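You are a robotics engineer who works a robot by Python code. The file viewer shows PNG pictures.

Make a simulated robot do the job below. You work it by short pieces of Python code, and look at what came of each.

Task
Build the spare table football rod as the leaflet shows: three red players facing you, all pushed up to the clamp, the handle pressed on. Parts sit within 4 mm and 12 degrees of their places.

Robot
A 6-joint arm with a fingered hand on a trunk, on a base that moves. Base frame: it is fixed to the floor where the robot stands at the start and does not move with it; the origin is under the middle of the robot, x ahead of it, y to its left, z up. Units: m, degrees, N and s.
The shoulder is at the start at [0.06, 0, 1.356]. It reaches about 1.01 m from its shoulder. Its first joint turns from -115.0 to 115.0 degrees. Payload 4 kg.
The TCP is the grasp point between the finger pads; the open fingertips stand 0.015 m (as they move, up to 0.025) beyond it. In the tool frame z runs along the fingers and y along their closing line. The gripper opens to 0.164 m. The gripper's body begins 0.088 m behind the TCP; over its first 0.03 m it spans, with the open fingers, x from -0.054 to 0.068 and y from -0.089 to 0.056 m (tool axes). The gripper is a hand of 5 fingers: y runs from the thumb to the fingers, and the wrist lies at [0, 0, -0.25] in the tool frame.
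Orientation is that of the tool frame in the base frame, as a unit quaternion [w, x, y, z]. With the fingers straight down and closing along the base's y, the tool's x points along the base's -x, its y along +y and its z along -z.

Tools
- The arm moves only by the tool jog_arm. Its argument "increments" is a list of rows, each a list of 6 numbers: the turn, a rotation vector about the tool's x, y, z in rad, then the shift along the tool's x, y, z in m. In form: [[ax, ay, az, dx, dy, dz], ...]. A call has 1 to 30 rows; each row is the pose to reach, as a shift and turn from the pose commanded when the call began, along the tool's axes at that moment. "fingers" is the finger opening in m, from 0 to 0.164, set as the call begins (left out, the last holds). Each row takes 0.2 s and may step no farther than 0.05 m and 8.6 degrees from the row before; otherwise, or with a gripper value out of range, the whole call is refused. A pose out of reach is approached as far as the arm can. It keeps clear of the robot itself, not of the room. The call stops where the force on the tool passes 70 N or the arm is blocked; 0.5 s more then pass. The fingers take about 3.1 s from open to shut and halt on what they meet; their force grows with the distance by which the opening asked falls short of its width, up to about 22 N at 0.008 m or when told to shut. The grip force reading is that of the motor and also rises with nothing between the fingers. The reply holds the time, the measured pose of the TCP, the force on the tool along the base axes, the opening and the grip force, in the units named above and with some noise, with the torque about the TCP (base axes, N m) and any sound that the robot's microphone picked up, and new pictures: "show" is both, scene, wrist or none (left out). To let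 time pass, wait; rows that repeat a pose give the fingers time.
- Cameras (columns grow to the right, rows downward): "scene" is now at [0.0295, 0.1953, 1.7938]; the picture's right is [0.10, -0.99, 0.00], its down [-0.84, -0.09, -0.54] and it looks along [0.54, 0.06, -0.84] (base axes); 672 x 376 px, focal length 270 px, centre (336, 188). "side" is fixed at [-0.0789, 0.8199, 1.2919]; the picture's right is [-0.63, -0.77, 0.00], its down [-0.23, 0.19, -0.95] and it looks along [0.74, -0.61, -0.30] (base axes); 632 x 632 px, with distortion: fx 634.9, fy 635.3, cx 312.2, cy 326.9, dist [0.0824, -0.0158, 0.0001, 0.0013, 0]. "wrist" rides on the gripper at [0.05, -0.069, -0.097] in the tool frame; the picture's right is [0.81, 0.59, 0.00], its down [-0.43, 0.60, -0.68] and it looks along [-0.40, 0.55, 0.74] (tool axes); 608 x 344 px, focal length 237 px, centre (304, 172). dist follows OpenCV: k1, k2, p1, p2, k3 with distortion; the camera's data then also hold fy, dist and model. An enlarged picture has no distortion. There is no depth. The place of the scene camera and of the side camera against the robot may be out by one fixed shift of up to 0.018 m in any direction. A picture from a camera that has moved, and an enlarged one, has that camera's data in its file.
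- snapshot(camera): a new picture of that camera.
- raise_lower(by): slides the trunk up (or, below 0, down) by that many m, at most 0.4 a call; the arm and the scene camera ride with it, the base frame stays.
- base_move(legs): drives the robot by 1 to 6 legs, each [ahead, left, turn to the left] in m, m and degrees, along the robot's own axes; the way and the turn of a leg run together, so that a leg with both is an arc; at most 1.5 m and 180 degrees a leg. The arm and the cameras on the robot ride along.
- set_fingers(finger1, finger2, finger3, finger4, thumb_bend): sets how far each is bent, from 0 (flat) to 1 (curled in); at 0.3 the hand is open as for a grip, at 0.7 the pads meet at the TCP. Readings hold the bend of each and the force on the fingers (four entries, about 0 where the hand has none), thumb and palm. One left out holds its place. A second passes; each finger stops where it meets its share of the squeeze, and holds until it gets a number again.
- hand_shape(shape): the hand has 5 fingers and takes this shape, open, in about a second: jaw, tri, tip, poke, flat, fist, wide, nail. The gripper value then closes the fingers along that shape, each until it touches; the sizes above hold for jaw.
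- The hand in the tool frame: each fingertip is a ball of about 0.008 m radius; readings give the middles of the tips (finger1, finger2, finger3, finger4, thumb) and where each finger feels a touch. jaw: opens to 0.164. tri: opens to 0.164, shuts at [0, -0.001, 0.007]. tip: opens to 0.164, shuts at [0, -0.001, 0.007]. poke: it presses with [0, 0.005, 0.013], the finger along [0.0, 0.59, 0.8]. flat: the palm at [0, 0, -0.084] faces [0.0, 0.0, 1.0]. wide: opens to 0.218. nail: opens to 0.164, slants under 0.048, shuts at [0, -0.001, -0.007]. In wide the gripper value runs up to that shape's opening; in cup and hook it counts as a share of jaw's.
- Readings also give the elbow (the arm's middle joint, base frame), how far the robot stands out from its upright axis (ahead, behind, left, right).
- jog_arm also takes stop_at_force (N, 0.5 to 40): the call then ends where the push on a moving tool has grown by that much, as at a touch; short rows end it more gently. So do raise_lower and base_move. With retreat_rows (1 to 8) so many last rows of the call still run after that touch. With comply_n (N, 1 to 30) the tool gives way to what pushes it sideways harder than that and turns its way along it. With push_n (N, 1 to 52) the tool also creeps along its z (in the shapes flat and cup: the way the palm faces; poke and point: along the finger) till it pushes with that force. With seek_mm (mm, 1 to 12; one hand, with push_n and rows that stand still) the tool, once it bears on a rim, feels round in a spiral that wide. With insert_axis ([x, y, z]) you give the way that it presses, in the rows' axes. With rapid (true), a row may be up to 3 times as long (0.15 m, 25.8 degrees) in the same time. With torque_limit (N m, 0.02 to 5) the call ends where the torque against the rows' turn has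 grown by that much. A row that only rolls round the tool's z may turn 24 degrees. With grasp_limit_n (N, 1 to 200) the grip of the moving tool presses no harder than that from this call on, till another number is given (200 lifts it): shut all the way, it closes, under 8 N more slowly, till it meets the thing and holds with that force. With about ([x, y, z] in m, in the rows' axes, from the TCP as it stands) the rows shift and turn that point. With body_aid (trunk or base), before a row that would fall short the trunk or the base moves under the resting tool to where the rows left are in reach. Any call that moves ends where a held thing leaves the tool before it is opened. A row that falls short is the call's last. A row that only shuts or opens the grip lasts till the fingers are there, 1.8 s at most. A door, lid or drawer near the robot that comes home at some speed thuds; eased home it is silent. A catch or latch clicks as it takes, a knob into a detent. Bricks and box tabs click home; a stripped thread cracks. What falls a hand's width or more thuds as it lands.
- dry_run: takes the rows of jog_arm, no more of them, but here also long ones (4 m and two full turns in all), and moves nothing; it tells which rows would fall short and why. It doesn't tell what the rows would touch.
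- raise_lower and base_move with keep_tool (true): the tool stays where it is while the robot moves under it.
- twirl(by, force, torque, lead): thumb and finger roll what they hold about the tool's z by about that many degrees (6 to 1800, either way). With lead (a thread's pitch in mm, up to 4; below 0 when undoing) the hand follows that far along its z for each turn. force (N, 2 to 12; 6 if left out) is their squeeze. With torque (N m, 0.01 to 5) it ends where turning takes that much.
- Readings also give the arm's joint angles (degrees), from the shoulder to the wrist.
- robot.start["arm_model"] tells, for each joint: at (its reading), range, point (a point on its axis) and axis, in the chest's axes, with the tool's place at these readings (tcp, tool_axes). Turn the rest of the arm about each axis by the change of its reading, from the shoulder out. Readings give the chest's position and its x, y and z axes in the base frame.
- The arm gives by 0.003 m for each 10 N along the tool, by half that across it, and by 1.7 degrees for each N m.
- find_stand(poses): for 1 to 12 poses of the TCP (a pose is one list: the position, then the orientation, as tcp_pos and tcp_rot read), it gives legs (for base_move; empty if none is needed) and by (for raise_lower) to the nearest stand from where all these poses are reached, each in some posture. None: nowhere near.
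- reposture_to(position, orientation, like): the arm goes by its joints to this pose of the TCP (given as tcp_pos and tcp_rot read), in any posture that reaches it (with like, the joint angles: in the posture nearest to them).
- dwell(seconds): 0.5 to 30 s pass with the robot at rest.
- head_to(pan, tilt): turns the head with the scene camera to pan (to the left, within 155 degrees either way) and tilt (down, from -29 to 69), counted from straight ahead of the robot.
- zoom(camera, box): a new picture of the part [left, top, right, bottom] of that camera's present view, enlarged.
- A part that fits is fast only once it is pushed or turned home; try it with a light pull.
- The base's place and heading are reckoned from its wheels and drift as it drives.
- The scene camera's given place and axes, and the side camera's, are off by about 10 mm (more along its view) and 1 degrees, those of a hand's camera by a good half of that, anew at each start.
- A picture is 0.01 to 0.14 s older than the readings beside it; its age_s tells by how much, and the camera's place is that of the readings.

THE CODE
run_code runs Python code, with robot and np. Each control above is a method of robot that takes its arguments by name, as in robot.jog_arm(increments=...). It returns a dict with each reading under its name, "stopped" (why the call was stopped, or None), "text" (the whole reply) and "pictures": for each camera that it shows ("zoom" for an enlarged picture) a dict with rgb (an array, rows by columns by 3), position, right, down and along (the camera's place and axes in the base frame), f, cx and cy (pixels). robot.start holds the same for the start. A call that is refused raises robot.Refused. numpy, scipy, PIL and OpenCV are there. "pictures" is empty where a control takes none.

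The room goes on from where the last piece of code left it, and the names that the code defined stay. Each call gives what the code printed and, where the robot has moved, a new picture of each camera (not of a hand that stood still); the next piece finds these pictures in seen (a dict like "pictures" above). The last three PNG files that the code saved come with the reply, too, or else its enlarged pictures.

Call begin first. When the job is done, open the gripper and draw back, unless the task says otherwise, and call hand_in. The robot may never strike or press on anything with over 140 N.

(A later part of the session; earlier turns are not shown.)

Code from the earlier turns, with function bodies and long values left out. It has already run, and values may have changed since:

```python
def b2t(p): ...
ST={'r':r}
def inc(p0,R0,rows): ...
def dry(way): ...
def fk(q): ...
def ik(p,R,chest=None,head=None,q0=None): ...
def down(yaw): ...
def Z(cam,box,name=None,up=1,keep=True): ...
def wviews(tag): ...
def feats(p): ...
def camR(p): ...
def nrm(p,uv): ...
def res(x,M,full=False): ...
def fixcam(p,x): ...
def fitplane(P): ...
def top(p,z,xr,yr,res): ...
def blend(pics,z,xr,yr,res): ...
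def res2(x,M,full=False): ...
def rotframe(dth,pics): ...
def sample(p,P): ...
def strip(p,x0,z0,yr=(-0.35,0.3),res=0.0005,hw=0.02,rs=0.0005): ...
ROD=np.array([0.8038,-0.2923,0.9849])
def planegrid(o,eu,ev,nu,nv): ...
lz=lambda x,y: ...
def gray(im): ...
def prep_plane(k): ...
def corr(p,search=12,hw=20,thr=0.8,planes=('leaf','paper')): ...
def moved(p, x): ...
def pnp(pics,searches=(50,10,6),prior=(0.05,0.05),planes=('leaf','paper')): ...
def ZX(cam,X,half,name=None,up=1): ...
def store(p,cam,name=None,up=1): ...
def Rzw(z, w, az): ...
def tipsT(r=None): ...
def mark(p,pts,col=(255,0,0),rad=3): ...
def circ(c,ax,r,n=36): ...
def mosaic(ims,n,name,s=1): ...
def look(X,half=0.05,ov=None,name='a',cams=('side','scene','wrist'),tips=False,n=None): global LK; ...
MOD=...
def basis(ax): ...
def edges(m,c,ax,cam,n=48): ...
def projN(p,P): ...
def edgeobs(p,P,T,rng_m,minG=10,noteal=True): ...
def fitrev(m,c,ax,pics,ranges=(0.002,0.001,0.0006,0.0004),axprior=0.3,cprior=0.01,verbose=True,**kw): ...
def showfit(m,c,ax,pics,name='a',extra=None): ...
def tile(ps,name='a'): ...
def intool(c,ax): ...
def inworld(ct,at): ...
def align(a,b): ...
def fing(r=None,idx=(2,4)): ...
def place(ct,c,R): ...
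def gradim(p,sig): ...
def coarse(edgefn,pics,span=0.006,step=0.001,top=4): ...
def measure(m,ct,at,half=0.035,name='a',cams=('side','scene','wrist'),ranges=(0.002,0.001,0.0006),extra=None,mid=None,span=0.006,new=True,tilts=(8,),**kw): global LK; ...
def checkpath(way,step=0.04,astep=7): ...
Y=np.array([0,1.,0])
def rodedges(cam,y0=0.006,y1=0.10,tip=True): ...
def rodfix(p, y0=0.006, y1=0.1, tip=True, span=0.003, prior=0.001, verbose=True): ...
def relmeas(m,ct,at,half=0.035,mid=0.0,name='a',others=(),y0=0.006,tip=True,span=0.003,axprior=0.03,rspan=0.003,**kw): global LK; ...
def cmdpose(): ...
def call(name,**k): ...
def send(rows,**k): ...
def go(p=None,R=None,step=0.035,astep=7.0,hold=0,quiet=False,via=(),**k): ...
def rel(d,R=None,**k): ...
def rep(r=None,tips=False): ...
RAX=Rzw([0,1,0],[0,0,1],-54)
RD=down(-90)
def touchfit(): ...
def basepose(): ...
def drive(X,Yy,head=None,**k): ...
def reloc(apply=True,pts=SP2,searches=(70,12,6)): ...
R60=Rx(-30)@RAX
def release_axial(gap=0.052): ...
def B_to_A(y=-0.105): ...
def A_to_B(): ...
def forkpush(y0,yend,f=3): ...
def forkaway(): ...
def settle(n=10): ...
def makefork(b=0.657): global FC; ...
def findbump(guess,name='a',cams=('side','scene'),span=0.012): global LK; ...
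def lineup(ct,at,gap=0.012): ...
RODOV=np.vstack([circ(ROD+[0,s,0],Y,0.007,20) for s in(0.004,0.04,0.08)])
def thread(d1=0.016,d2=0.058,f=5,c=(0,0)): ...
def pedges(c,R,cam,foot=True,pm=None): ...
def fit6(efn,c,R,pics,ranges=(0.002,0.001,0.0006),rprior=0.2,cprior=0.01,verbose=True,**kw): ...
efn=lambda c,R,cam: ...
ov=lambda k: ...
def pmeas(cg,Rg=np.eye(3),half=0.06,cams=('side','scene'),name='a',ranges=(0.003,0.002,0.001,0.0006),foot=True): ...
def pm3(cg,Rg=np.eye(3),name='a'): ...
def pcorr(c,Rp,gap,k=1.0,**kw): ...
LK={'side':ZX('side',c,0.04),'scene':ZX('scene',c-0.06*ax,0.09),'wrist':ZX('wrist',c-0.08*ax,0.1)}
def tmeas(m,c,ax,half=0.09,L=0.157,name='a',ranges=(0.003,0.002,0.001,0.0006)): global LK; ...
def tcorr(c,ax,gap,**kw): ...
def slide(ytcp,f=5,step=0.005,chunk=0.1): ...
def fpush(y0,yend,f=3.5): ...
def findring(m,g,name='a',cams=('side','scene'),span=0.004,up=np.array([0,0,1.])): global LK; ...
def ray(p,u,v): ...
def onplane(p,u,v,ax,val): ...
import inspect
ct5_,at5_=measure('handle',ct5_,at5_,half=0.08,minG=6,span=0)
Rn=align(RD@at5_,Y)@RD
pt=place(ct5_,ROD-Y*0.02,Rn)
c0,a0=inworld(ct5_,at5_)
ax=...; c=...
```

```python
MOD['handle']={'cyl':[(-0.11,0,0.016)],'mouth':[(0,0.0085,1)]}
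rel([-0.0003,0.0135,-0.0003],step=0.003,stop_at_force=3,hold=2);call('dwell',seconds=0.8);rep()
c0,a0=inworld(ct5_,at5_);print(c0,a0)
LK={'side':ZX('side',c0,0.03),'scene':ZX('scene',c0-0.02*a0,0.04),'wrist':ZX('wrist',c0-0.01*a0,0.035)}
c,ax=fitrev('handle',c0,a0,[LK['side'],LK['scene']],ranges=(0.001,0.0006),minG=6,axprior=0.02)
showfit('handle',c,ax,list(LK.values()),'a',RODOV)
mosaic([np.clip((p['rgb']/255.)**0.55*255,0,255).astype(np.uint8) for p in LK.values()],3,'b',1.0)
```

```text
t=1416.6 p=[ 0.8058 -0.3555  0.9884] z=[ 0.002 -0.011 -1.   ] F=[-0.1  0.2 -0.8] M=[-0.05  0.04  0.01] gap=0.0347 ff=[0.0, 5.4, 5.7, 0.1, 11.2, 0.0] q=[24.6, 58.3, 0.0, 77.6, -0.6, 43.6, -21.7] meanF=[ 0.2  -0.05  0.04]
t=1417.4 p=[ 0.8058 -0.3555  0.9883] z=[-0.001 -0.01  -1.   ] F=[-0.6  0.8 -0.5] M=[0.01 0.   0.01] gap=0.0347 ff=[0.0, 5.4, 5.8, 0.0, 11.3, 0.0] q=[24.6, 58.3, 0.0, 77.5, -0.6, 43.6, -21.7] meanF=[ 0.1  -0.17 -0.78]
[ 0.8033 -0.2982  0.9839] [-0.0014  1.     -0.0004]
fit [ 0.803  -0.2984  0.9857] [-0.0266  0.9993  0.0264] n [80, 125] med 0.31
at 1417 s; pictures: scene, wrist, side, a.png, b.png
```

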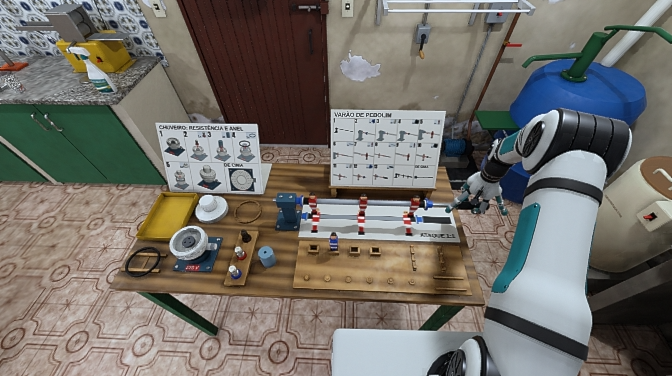

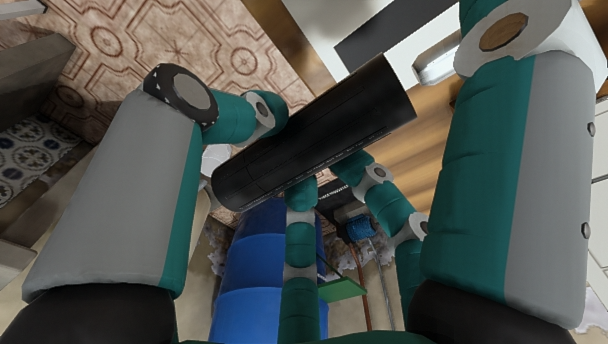

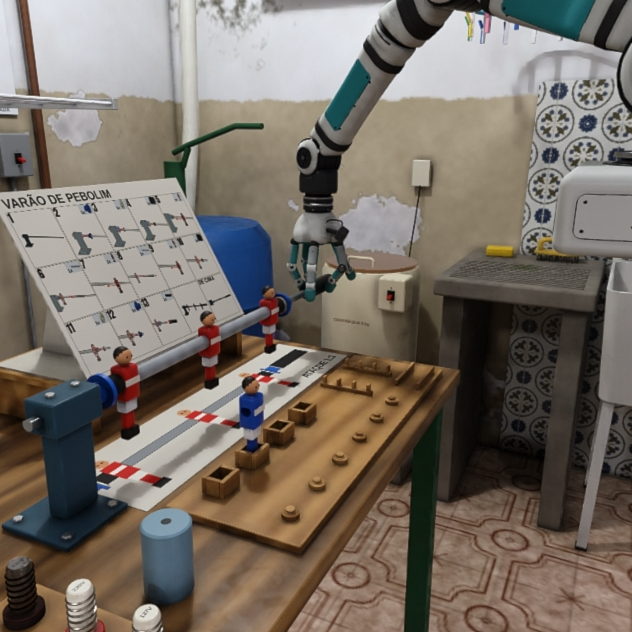

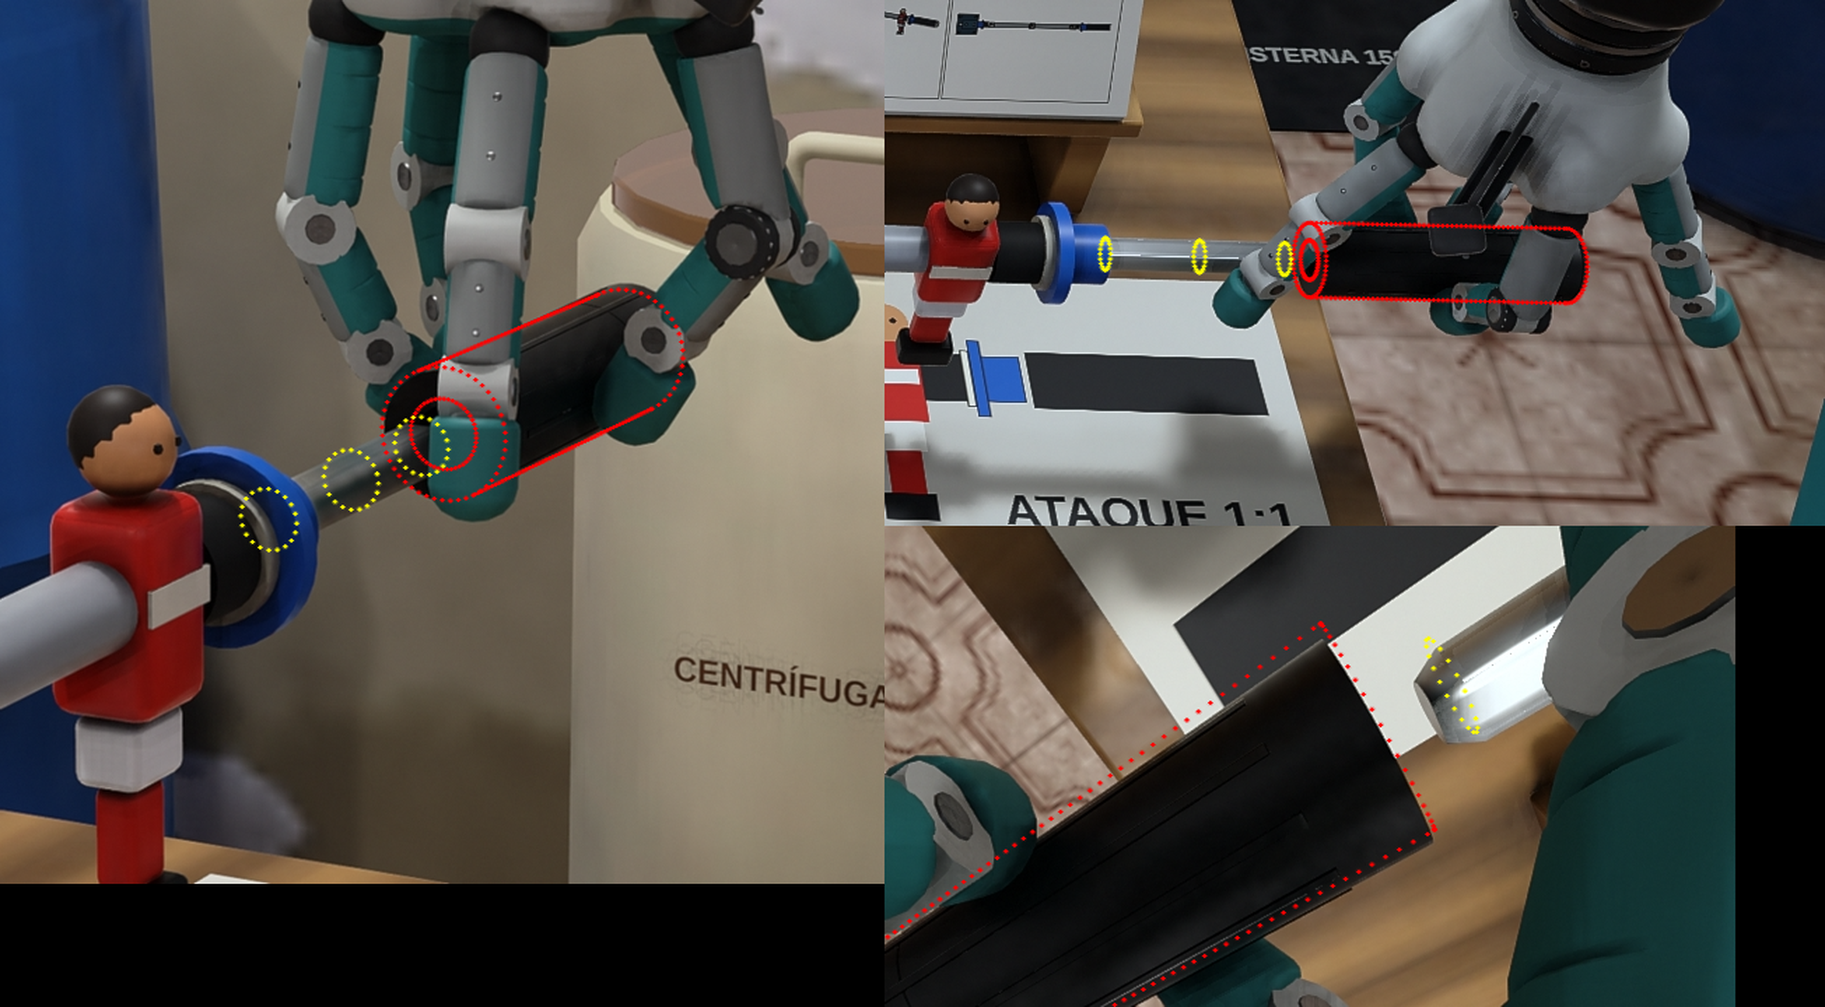

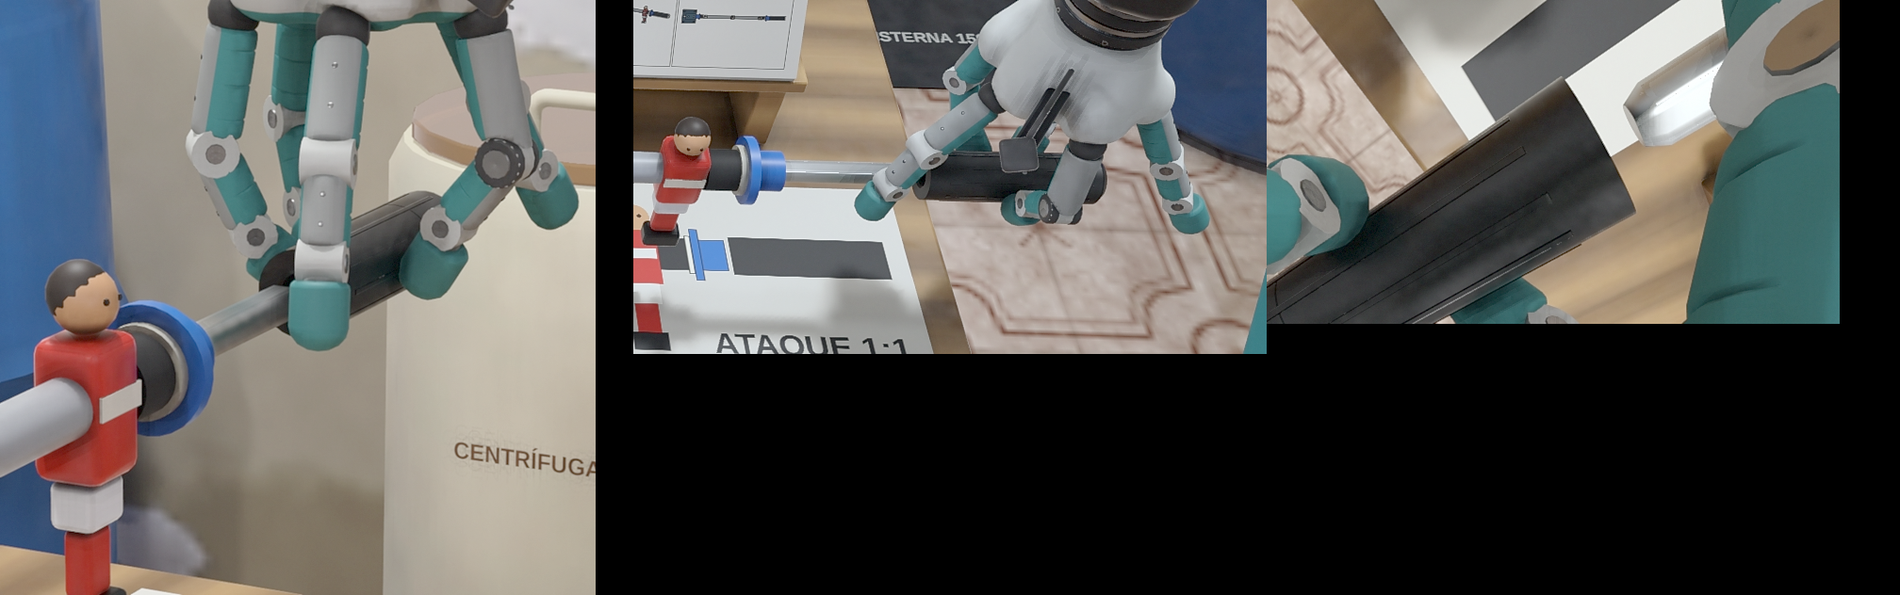

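```python
p,R=cmdpose();print(p)
r=go(p+[0,0.025,0.0003],R,step=0.002,stop_at_force=4,hold=2);call('dwell',seconds=0.8);rep(tips=True)
c0,a0=inworld(ct5_,at5_);print(c0,a0)
look(c0-0.02*Y,0.05,name='a')
```

```text
[ 0.806  -0.3556  0.9889]
t=1420.6 p=[ 0.8063 -0.329   0.9881] z=[-0.001 -0.01  -1.   ] F=[ 0.7  0.  -0.8] M=[0.   0.01 0.  ] gap=0.0349 ff=[0.1, 5.5, 5.7, 0.0, 11.0, 0.0] q=[22.4, 57.2, 0.0, 79.9, -0.6, 42.3, -19.5] meanF=[ 0.33  0.17 -0.3 ]
t=1421.4 p=[ 0.8064 -0.329   0.9881] z=[-0.001 -0.01  -1.   ] F=[ 0.4 -0.4 -0.8] M=[0.   0.   0.03] gap=0.0349 ff=[0.0, 5.5, 5.7, 0.0, 11.0, 0.1] q=[22.4, 57.2, 0.0, 79.9, -0.6, 42.3, -19.5]
  bend=[0.27, 0.63, 0.63, 0.18, 0.61] tips=[[0.0887, -0.0289, 0.0052], [0.014, 0.0189, 0.0057], [-0.0144, 0.0193, 0.0061], [-0.0984, -0.032, 0.0021], [0.0005, -0.0243, 0.0058]] touch=[None, [0.0137, 0.0126, 0.0044], [-0.0142, 0.0125, 0.0041], None, [0.0001, -0.0194, 0.0039]] meanF=[ 0.21  0.07 -0.64]
[ 0.8039 -0.2718  0.9837] [-0.0014  1.     -0.0004]
at 1421 s; pictures: scene, wrist, side, a.png
```

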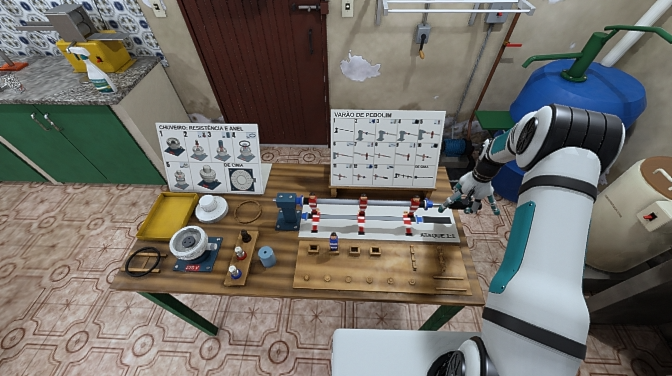

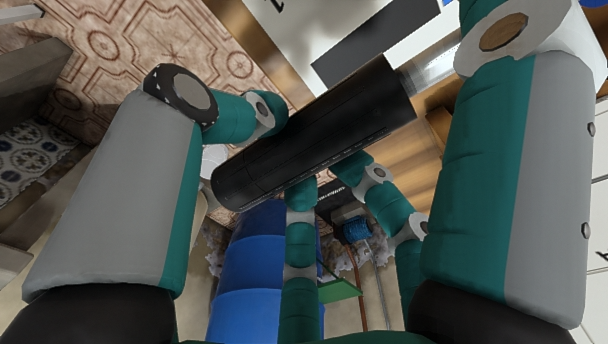

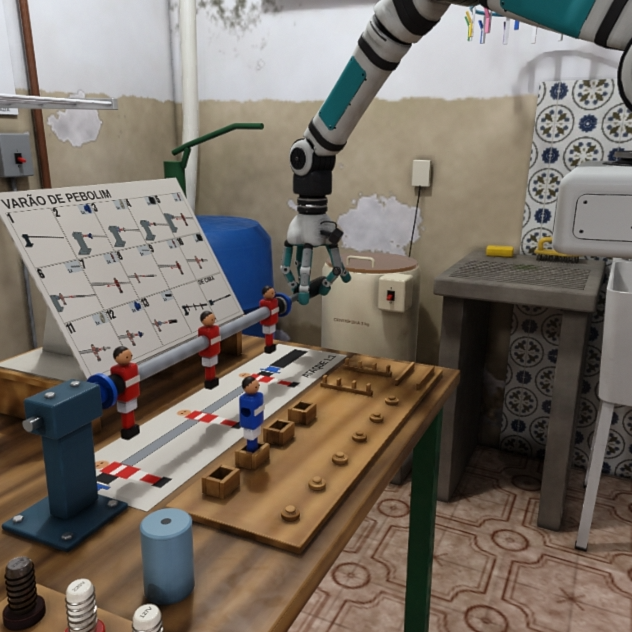

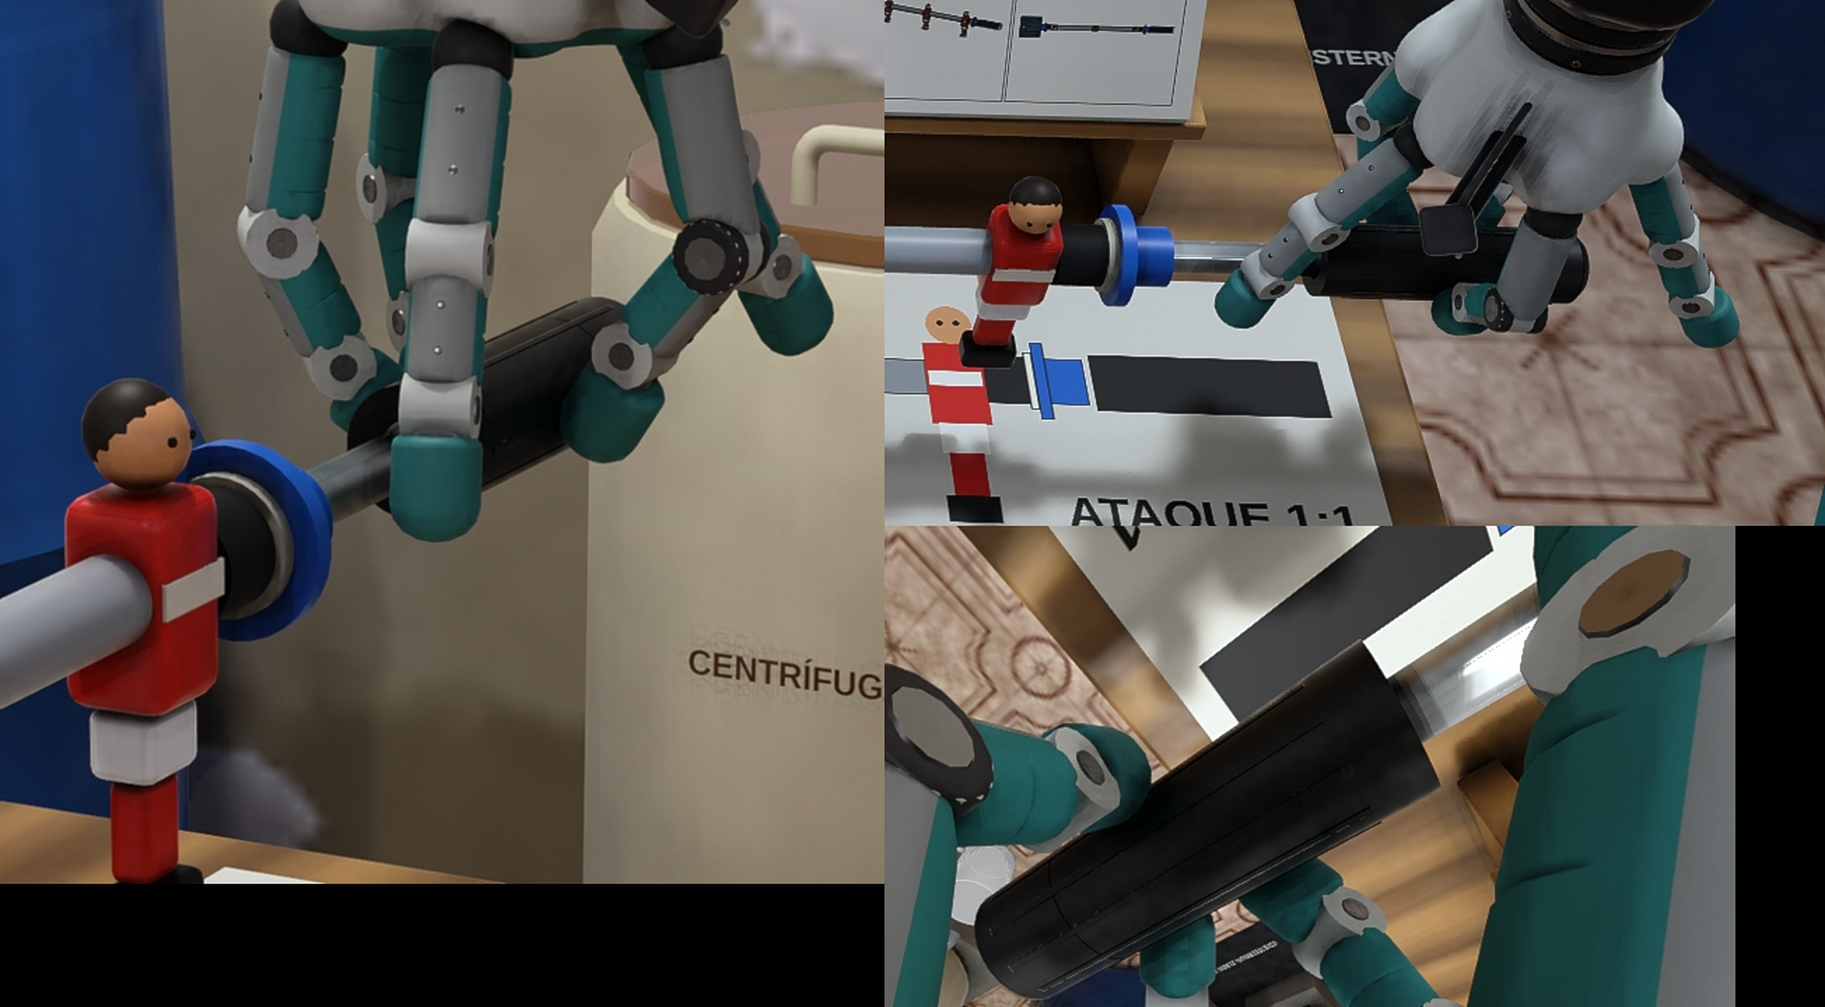

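```python
p,R=cmdpose();print(p)
r=go([p[0],-0.299,p[2]],R,step=0.002,stop_at_force=4,hold=2);call('dwell',seconds=0.8);rep(tips=True)
c0,a0=inworld(ct5_,at5_);print(c0,a0)
look(c0-0.02*Y,0.05,name='a')
```

```text
[ 0.806  -0.3302  0.9889]
t=1425.2 p=[ 0.8059 -0.2996  0.9886] z=[-0.001 -0.01  -1.   ] F=[ 0.1  0.7 -1.6] M=[-0.01  0.03 -0.02] gap=0.0351 ff=[0.0, 5.5, 5.8, 0.0, 10.4, 0.1] q=[19.7, 55.7, 0.0, 82.9, -0.7, 40.8, -16.8] meanF=[ 0.95 -0.58 -1.44]
t=1426.0 p=[ 0.8059 -0.2996  0.9885] z=[-0.001 -0.01  -1.   ] F=[ 1.1 -1.3 -1.2] M=[-0.03 -0.01  0.03] gap=0.0352 ff=[0.0, 5.5, 5.8, 0.0, 10.3, 0.0] q=[19.7, 55.7, 0.0, 82.9, -0.7, 40.8, -16.8]
  bend=[0.27, 0.63, 0.63, 0.18, 0.61] tips=[[0.0887, -0.0289, 0.0052], [0.0132, 0.0177, 0.0067], [-0.0138, 0.0189, 0.0058], [-0.0984, -0.032, 0.0021], [0.0005, -0.0243, 0.0058]] touch=[None, [0.0127, 0.0133, 0.0034], [-0.0134, 0.0132, 0.004], None, [0.0001, -0.0187, 0.0039]] meanF=[ 0.91 -0.23 -1.2 ]
[ 0.8034 -0.2423  0.9841] [-0.0014  1.     -0.0004]
at 1426 s; pictures: scene, wrist, side, a.png
```

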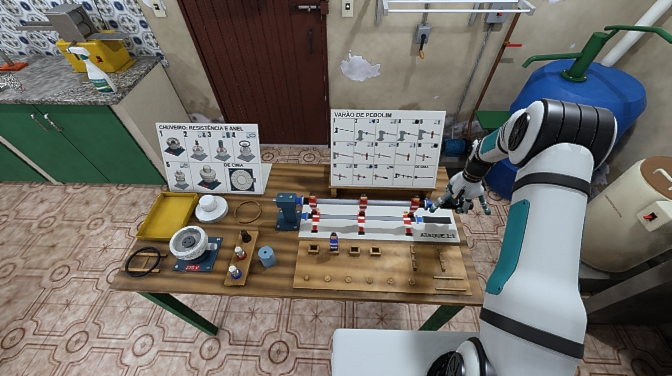

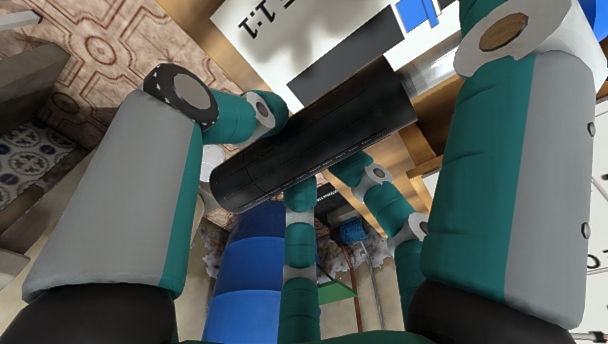

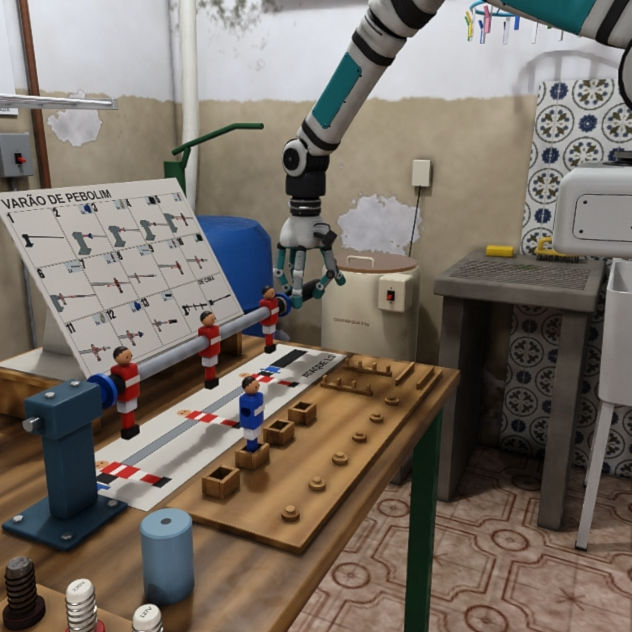

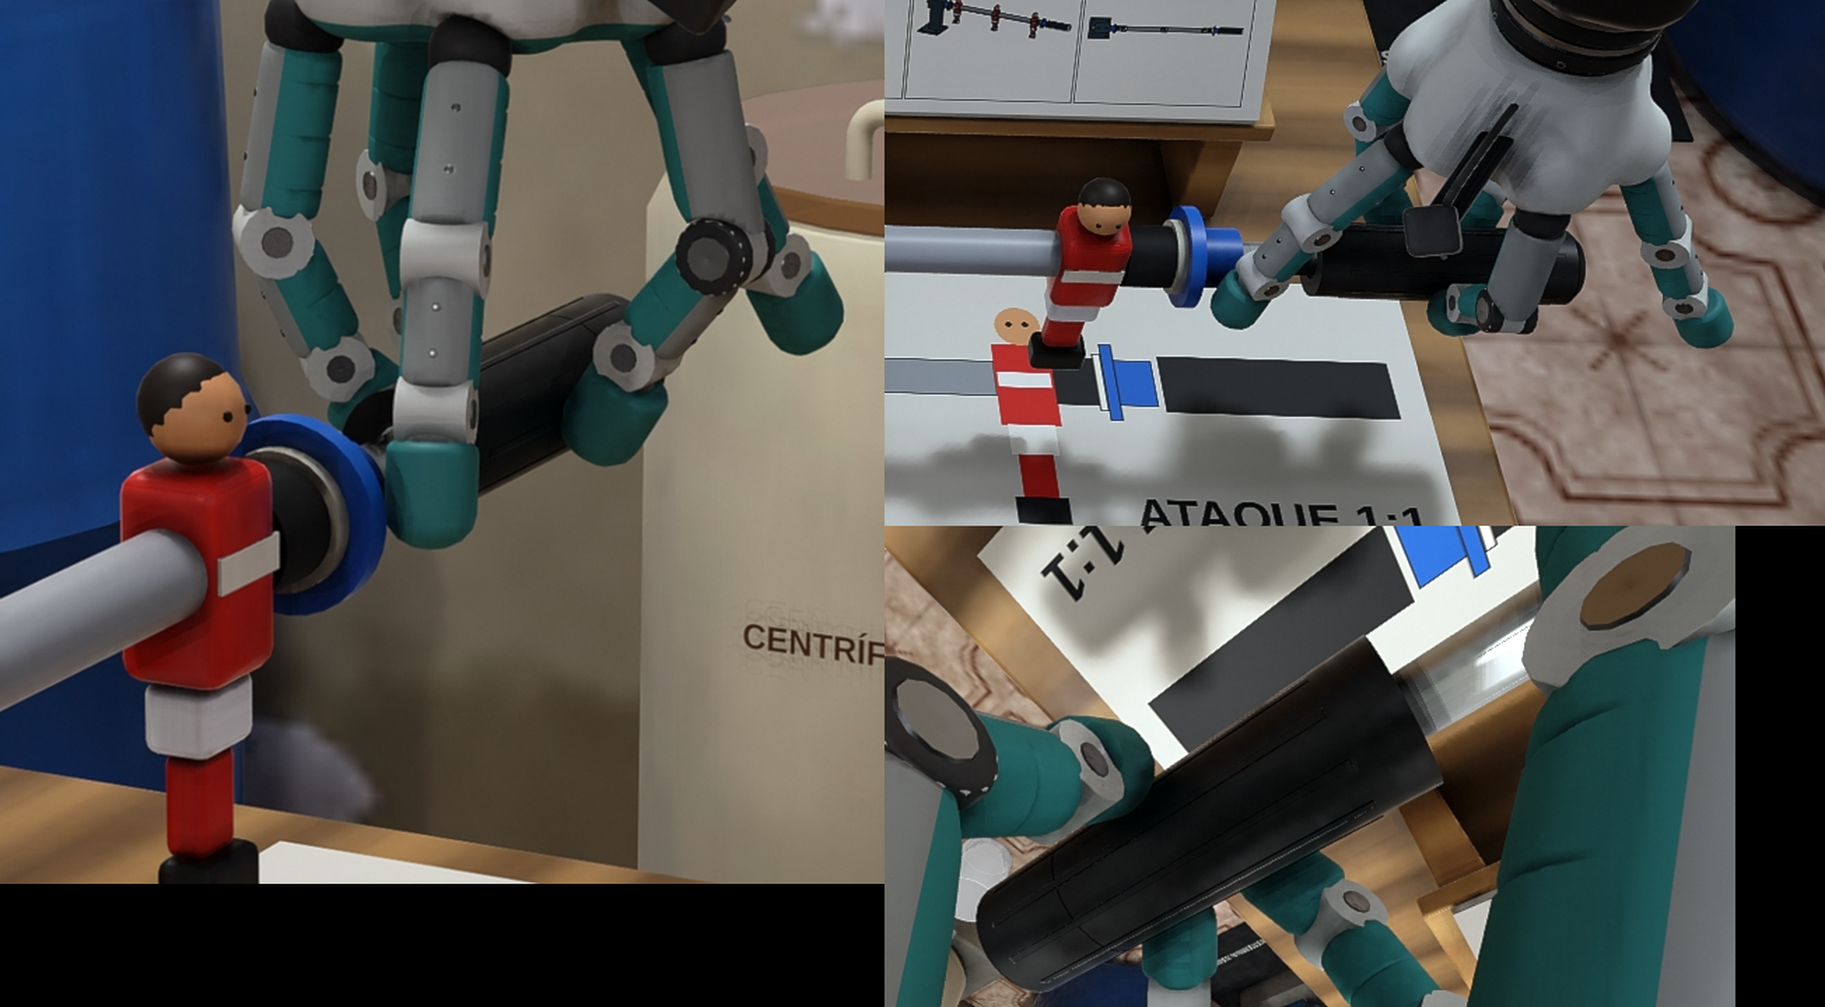

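```python
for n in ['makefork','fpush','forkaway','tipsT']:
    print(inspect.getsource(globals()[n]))
print(MOD['bear2']); print(tipsT()); print(RAX,R60); print(ST['r']['text'])
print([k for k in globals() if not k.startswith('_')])
```

```text
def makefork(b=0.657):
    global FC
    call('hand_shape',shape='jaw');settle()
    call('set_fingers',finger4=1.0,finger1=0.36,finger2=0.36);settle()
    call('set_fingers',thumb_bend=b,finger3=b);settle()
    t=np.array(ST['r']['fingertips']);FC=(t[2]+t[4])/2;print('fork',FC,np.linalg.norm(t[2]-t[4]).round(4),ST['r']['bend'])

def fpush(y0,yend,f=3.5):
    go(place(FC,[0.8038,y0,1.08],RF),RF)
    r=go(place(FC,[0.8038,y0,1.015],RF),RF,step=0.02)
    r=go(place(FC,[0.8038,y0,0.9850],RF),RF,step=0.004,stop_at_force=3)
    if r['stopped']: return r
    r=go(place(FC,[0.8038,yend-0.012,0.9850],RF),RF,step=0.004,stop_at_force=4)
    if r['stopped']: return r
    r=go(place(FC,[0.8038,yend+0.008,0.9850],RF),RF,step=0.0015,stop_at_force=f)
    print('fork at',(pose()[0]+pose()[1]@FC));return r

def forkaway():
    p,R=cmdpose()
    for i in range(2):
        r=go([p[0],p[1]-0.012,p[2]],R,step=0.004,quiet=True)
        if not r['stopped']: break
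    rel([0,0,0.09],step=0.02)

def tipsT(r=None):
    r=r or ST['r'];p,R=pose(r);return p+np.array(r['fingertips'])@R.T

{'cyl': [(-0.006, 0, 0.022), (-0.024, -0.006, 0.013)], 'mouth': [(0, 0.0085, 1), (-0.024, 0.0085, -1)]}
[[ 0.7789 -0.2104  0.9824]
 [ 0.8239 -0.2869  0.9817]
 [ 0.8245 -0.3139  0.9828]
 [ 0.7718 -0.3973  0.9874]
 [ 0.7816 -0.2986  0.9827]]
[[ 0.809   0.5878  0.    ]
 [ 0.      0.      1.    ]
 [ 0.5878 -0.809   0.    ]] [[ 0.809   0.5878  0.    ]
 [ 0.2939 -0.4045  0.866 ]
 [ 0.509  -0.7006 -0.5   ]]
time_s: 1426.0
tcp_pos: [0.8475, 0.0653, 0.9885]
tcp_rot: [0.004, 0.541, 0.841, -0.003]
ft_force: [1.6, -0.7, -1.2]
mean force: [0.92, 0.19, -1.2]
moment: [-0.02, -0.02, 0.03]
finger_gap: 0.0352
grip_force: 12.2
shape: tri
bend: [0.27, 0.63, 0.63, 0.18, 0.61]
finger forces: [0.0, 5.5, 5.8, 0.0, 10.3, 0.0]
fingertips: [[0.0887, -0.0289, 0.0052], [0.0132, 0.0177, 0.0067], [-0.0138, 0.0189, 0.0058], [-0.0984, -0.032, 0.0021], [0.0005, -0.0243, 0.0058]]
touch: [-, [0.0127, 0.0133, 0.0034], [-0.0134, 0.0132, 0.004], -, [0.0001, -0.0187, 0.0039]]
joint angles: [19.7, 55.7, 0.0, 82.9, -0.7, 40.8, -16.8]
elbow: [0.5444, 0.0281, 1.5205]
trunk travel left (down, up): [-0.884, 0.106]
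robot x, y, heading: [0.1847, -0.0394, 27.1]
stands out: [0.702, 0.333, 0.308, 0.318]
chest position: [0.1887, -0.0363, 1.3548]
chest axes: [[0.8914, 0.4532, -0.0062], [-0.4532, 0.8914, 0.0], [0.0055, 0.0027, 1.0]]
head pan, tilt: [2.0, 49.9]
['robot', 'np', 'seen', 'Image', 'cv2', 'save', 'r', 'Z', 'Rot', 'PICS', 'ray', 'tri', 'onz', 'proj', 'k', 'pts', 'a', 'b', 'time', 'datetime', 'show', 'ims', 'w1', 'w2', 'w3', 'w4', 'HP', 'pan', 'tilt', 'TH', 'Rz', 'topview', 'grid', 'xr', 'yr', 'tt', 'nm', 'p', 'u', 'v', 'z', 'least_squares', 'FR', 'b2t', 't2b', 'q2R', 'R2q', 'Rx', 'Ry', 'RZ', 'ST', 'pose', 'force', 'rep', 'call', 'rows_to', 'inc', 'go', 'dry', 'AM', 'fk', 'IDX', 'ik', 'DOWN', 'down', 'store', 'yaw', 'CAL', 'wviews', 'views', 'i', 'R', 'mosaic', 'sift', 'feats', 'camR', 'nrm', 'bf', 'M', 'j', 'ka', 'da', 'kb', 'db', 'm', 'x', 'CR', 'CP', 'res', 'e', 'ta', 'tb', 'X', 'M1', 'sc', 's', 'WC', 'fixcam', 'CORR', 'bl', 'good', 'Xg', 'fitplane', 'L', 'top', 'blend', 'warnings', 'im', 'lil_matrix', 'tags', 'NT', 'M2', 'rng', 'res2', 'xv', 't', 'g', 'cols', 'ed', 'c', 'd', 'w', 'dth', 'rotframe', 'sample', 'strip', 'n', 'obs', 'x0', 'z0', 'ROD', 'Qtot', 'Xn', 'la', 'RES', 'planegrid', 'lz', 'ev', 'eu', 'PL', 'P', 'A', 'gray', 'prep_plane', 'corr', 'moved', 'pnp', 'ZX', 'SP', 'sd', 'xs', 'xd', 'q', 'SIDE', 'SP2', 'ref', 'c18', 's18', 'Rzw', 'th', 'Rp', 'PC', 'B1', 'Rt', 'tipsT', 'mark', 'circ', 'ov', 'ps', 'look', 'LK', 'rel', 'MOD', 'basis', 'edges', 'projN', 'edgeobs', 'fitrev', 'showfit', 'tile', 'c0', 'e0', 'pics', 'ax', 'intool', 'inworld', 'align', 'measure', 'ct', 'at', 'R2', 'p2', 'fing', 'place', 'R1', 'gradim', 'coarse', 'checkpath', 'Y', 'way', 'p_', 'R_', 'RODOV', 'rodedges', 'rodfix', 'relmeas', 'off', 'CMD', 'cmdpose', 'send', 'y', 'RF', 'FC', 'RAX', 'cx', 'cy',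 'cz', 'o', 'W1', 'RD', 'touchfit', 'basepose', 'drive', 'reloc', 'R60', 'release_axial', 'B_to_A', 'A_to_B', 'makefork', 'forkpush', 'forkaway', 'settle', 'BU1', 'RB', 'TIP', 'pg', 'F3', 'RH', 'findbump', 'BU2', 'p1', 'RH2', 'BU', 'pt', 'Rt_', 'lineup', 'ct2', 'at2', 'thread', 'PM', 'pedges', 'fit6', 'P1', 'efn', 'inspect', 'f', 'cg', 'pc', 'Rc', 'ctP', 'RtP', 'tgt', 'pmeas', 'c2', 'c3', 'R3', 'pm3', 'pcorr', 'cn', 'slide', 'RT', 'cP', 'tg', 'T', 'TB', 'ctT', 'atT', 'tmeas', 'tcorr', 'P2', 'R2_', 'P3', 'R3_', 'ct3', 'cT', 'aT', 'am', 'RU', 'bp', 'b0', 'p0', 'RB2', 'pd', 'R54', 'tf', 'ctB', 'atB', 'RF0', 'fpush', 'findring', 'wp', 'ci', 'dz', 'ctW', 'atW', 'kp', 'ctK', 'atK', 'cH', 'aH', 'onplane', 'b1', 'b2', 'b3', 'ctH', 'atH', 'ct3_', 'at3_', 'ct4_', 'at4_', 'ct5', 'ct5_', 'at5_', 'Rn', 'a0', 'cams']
at 1426 s; pictures: none, as the robot has not moved
```

```python
call('set_fingers',finger2=0.58,finger3=0.58,thumb_bend=0.57);settle();rep(tips=True)
look(np.array([0.8038,-0.29,0.985]),0.07,name='a')
c,ax=fitrev('handle',np.array([0.8038,-0.2423,0.9845]),Y.copy(),[LK['side'],LK['scene']],ranges=(0.002,0.001,0.0006),minG=6)
showfit('handle',c,ax,list(LK.values()),'a')
```

```text
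t=1428.4 p=[ 0.8057 -0.2996  0.989 ] z=[-0.001 -0.01  -1.   ] F=[-0.3  0.4  0.5] M=[-0.01  0.    0.02] gap=0.0745 ff=[0.1, 0.0, 0.1, 0.0, 0.0, 0.1] q=[19.7, 55.7, 0.0, 82.9, -0.7, 40.9, -16.8]
  bend=[0.27, 0.57, 0.58, 0.18, 0.56] tips=[[0.0887, -0.0289, 0.0052], [0.0201, 0.0279, 0.0063], [-0.0196, 0.0276, 0.0057], [-0.0984, -0.032, 0.0021], [-0.0007, -0.0365, 0.006]] touch=None meanF=[ 0.15 -0.19 -0.09]
fit [ 0.8044 -0.2435  0.9851] [-0.0055  0.9992  0.0399] n [113, 147] med 0.235
at 1428 s; pictures: scene, wrist, side, a.png
```

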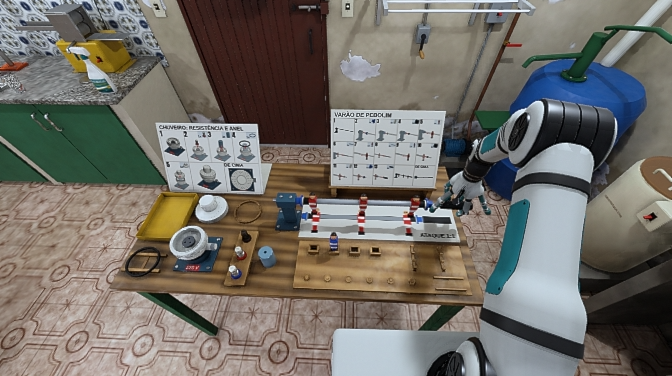

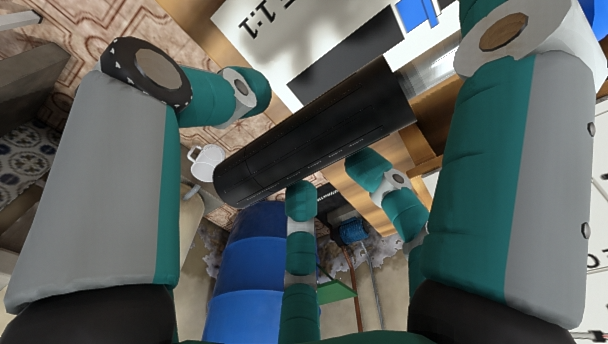

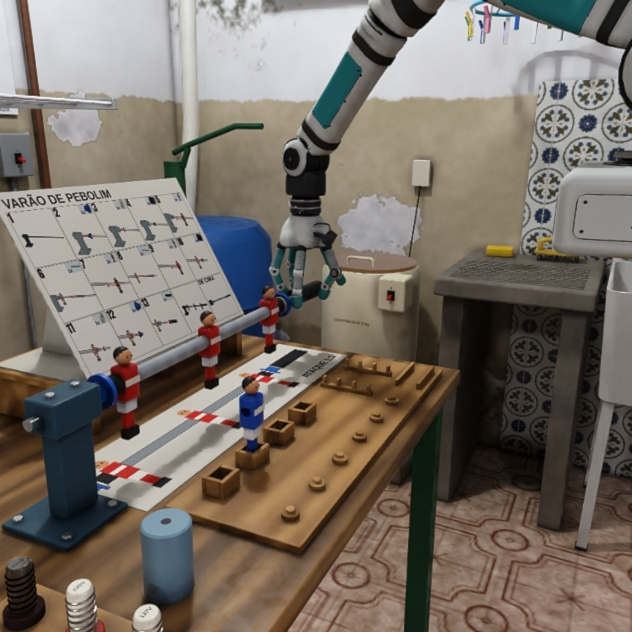

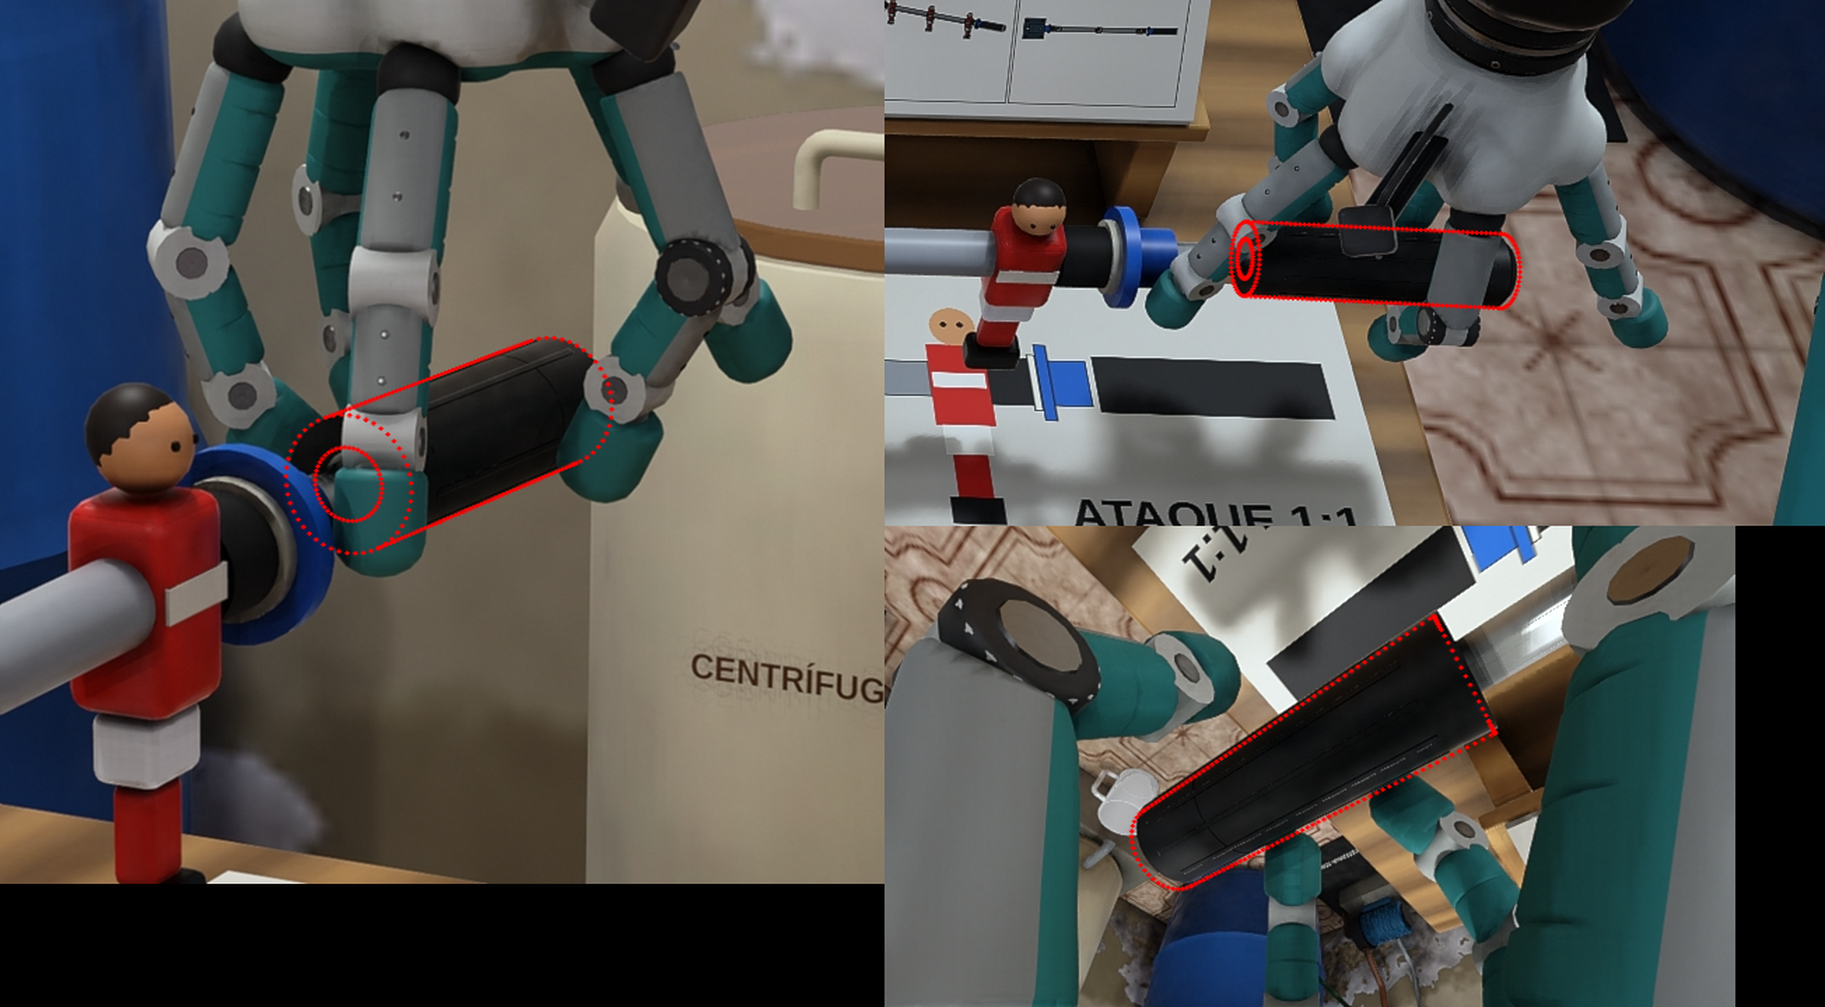

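```python
cH0,aH0=c.copy(),ax.copy()
Rg=align(Y,aH0)@Rn
ctg=np.array([0.0855,-0.0037+(-0.0233*0.028),0.0040])
pg=place(ctg,cH0,Rg);print(pg)
go(pg,Rg,step=0.004,stop_at_force=3,hold=2,grasp_limit_n=18)
call('set_fingers',finger2=0.72,finger3=0.72,thumb_bend=0.72);settle();rep(tips=True)
look(np.array([0.8038,-0.29,0.985]),0.07,name='a')
c,ax=fitrev('handle',cH0,aH0,[LK['side'],LK['scene']],ranges=(0.002,0.001,0.0006),minG=6)
showfit('handle',c,ax,list(LK.values()),'a');print(intool(c,ax))
```

```text
[ 0.8072 -0.3291  0.9865]
t=1430.6 p=[ 0.8078 -0.3281  0.9863] z=[ 0.002  0.027 -1.   ] F=[ 1.   1.1 -0.3] M=[0.   0.01 0.  ] gap=0.0745 ff=[0.0, 0.0, 0.1, 0.1, 0.0, 0.0] q=[23.1, 57.8, 0.0, 79.0, 2.3, 43.3, -22.4] meanF=[-0.52  0.07 -0.53]
t=1434.3 p=[ 0.8025 -0.3278  0.985 ] z=[-0.005  0.032 -0.999] F=[-12.2  -1.9   1. ] M=[-0.02 -0.01  0.06] gap=0.0756 ff=[0.0, 2.9, 3.1, 0.1, 18.8, 0.0] q=[23.2, 58.0, 0.0, 79.4, 2.4, 43.4, -22.7]
  bend=[0.27, 0.6, 0.59, 0.18, 0.69] tips=[[0.0887, -0.0289, 0.0052], [0.0133, 0.0196, 0.0121], [-0.0156, 0.0202, 0.0123], [-0.0984, -0.032, 0.0021], [0.0, -0.0149, 0.0077]] touch=[None, [0.0152, 0.0189, 0.0043], [-0.0186, 0.0196, 0.0031], None, [0.0001, -0.012, 0.0035]] meanF=[-11.66  -0.87   0.27]
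fit [ 0.8033 -0.2429  0.9845] [-0.0197  0.9997  0.0132] n [125, 127] med 0.423
(array([ 0.0848, -0.0009,  0.0032]), array([ 0.999 , -0.0398,  0.0187]))
at 1434 s; pictures: scene, wrist, side, a.png
```

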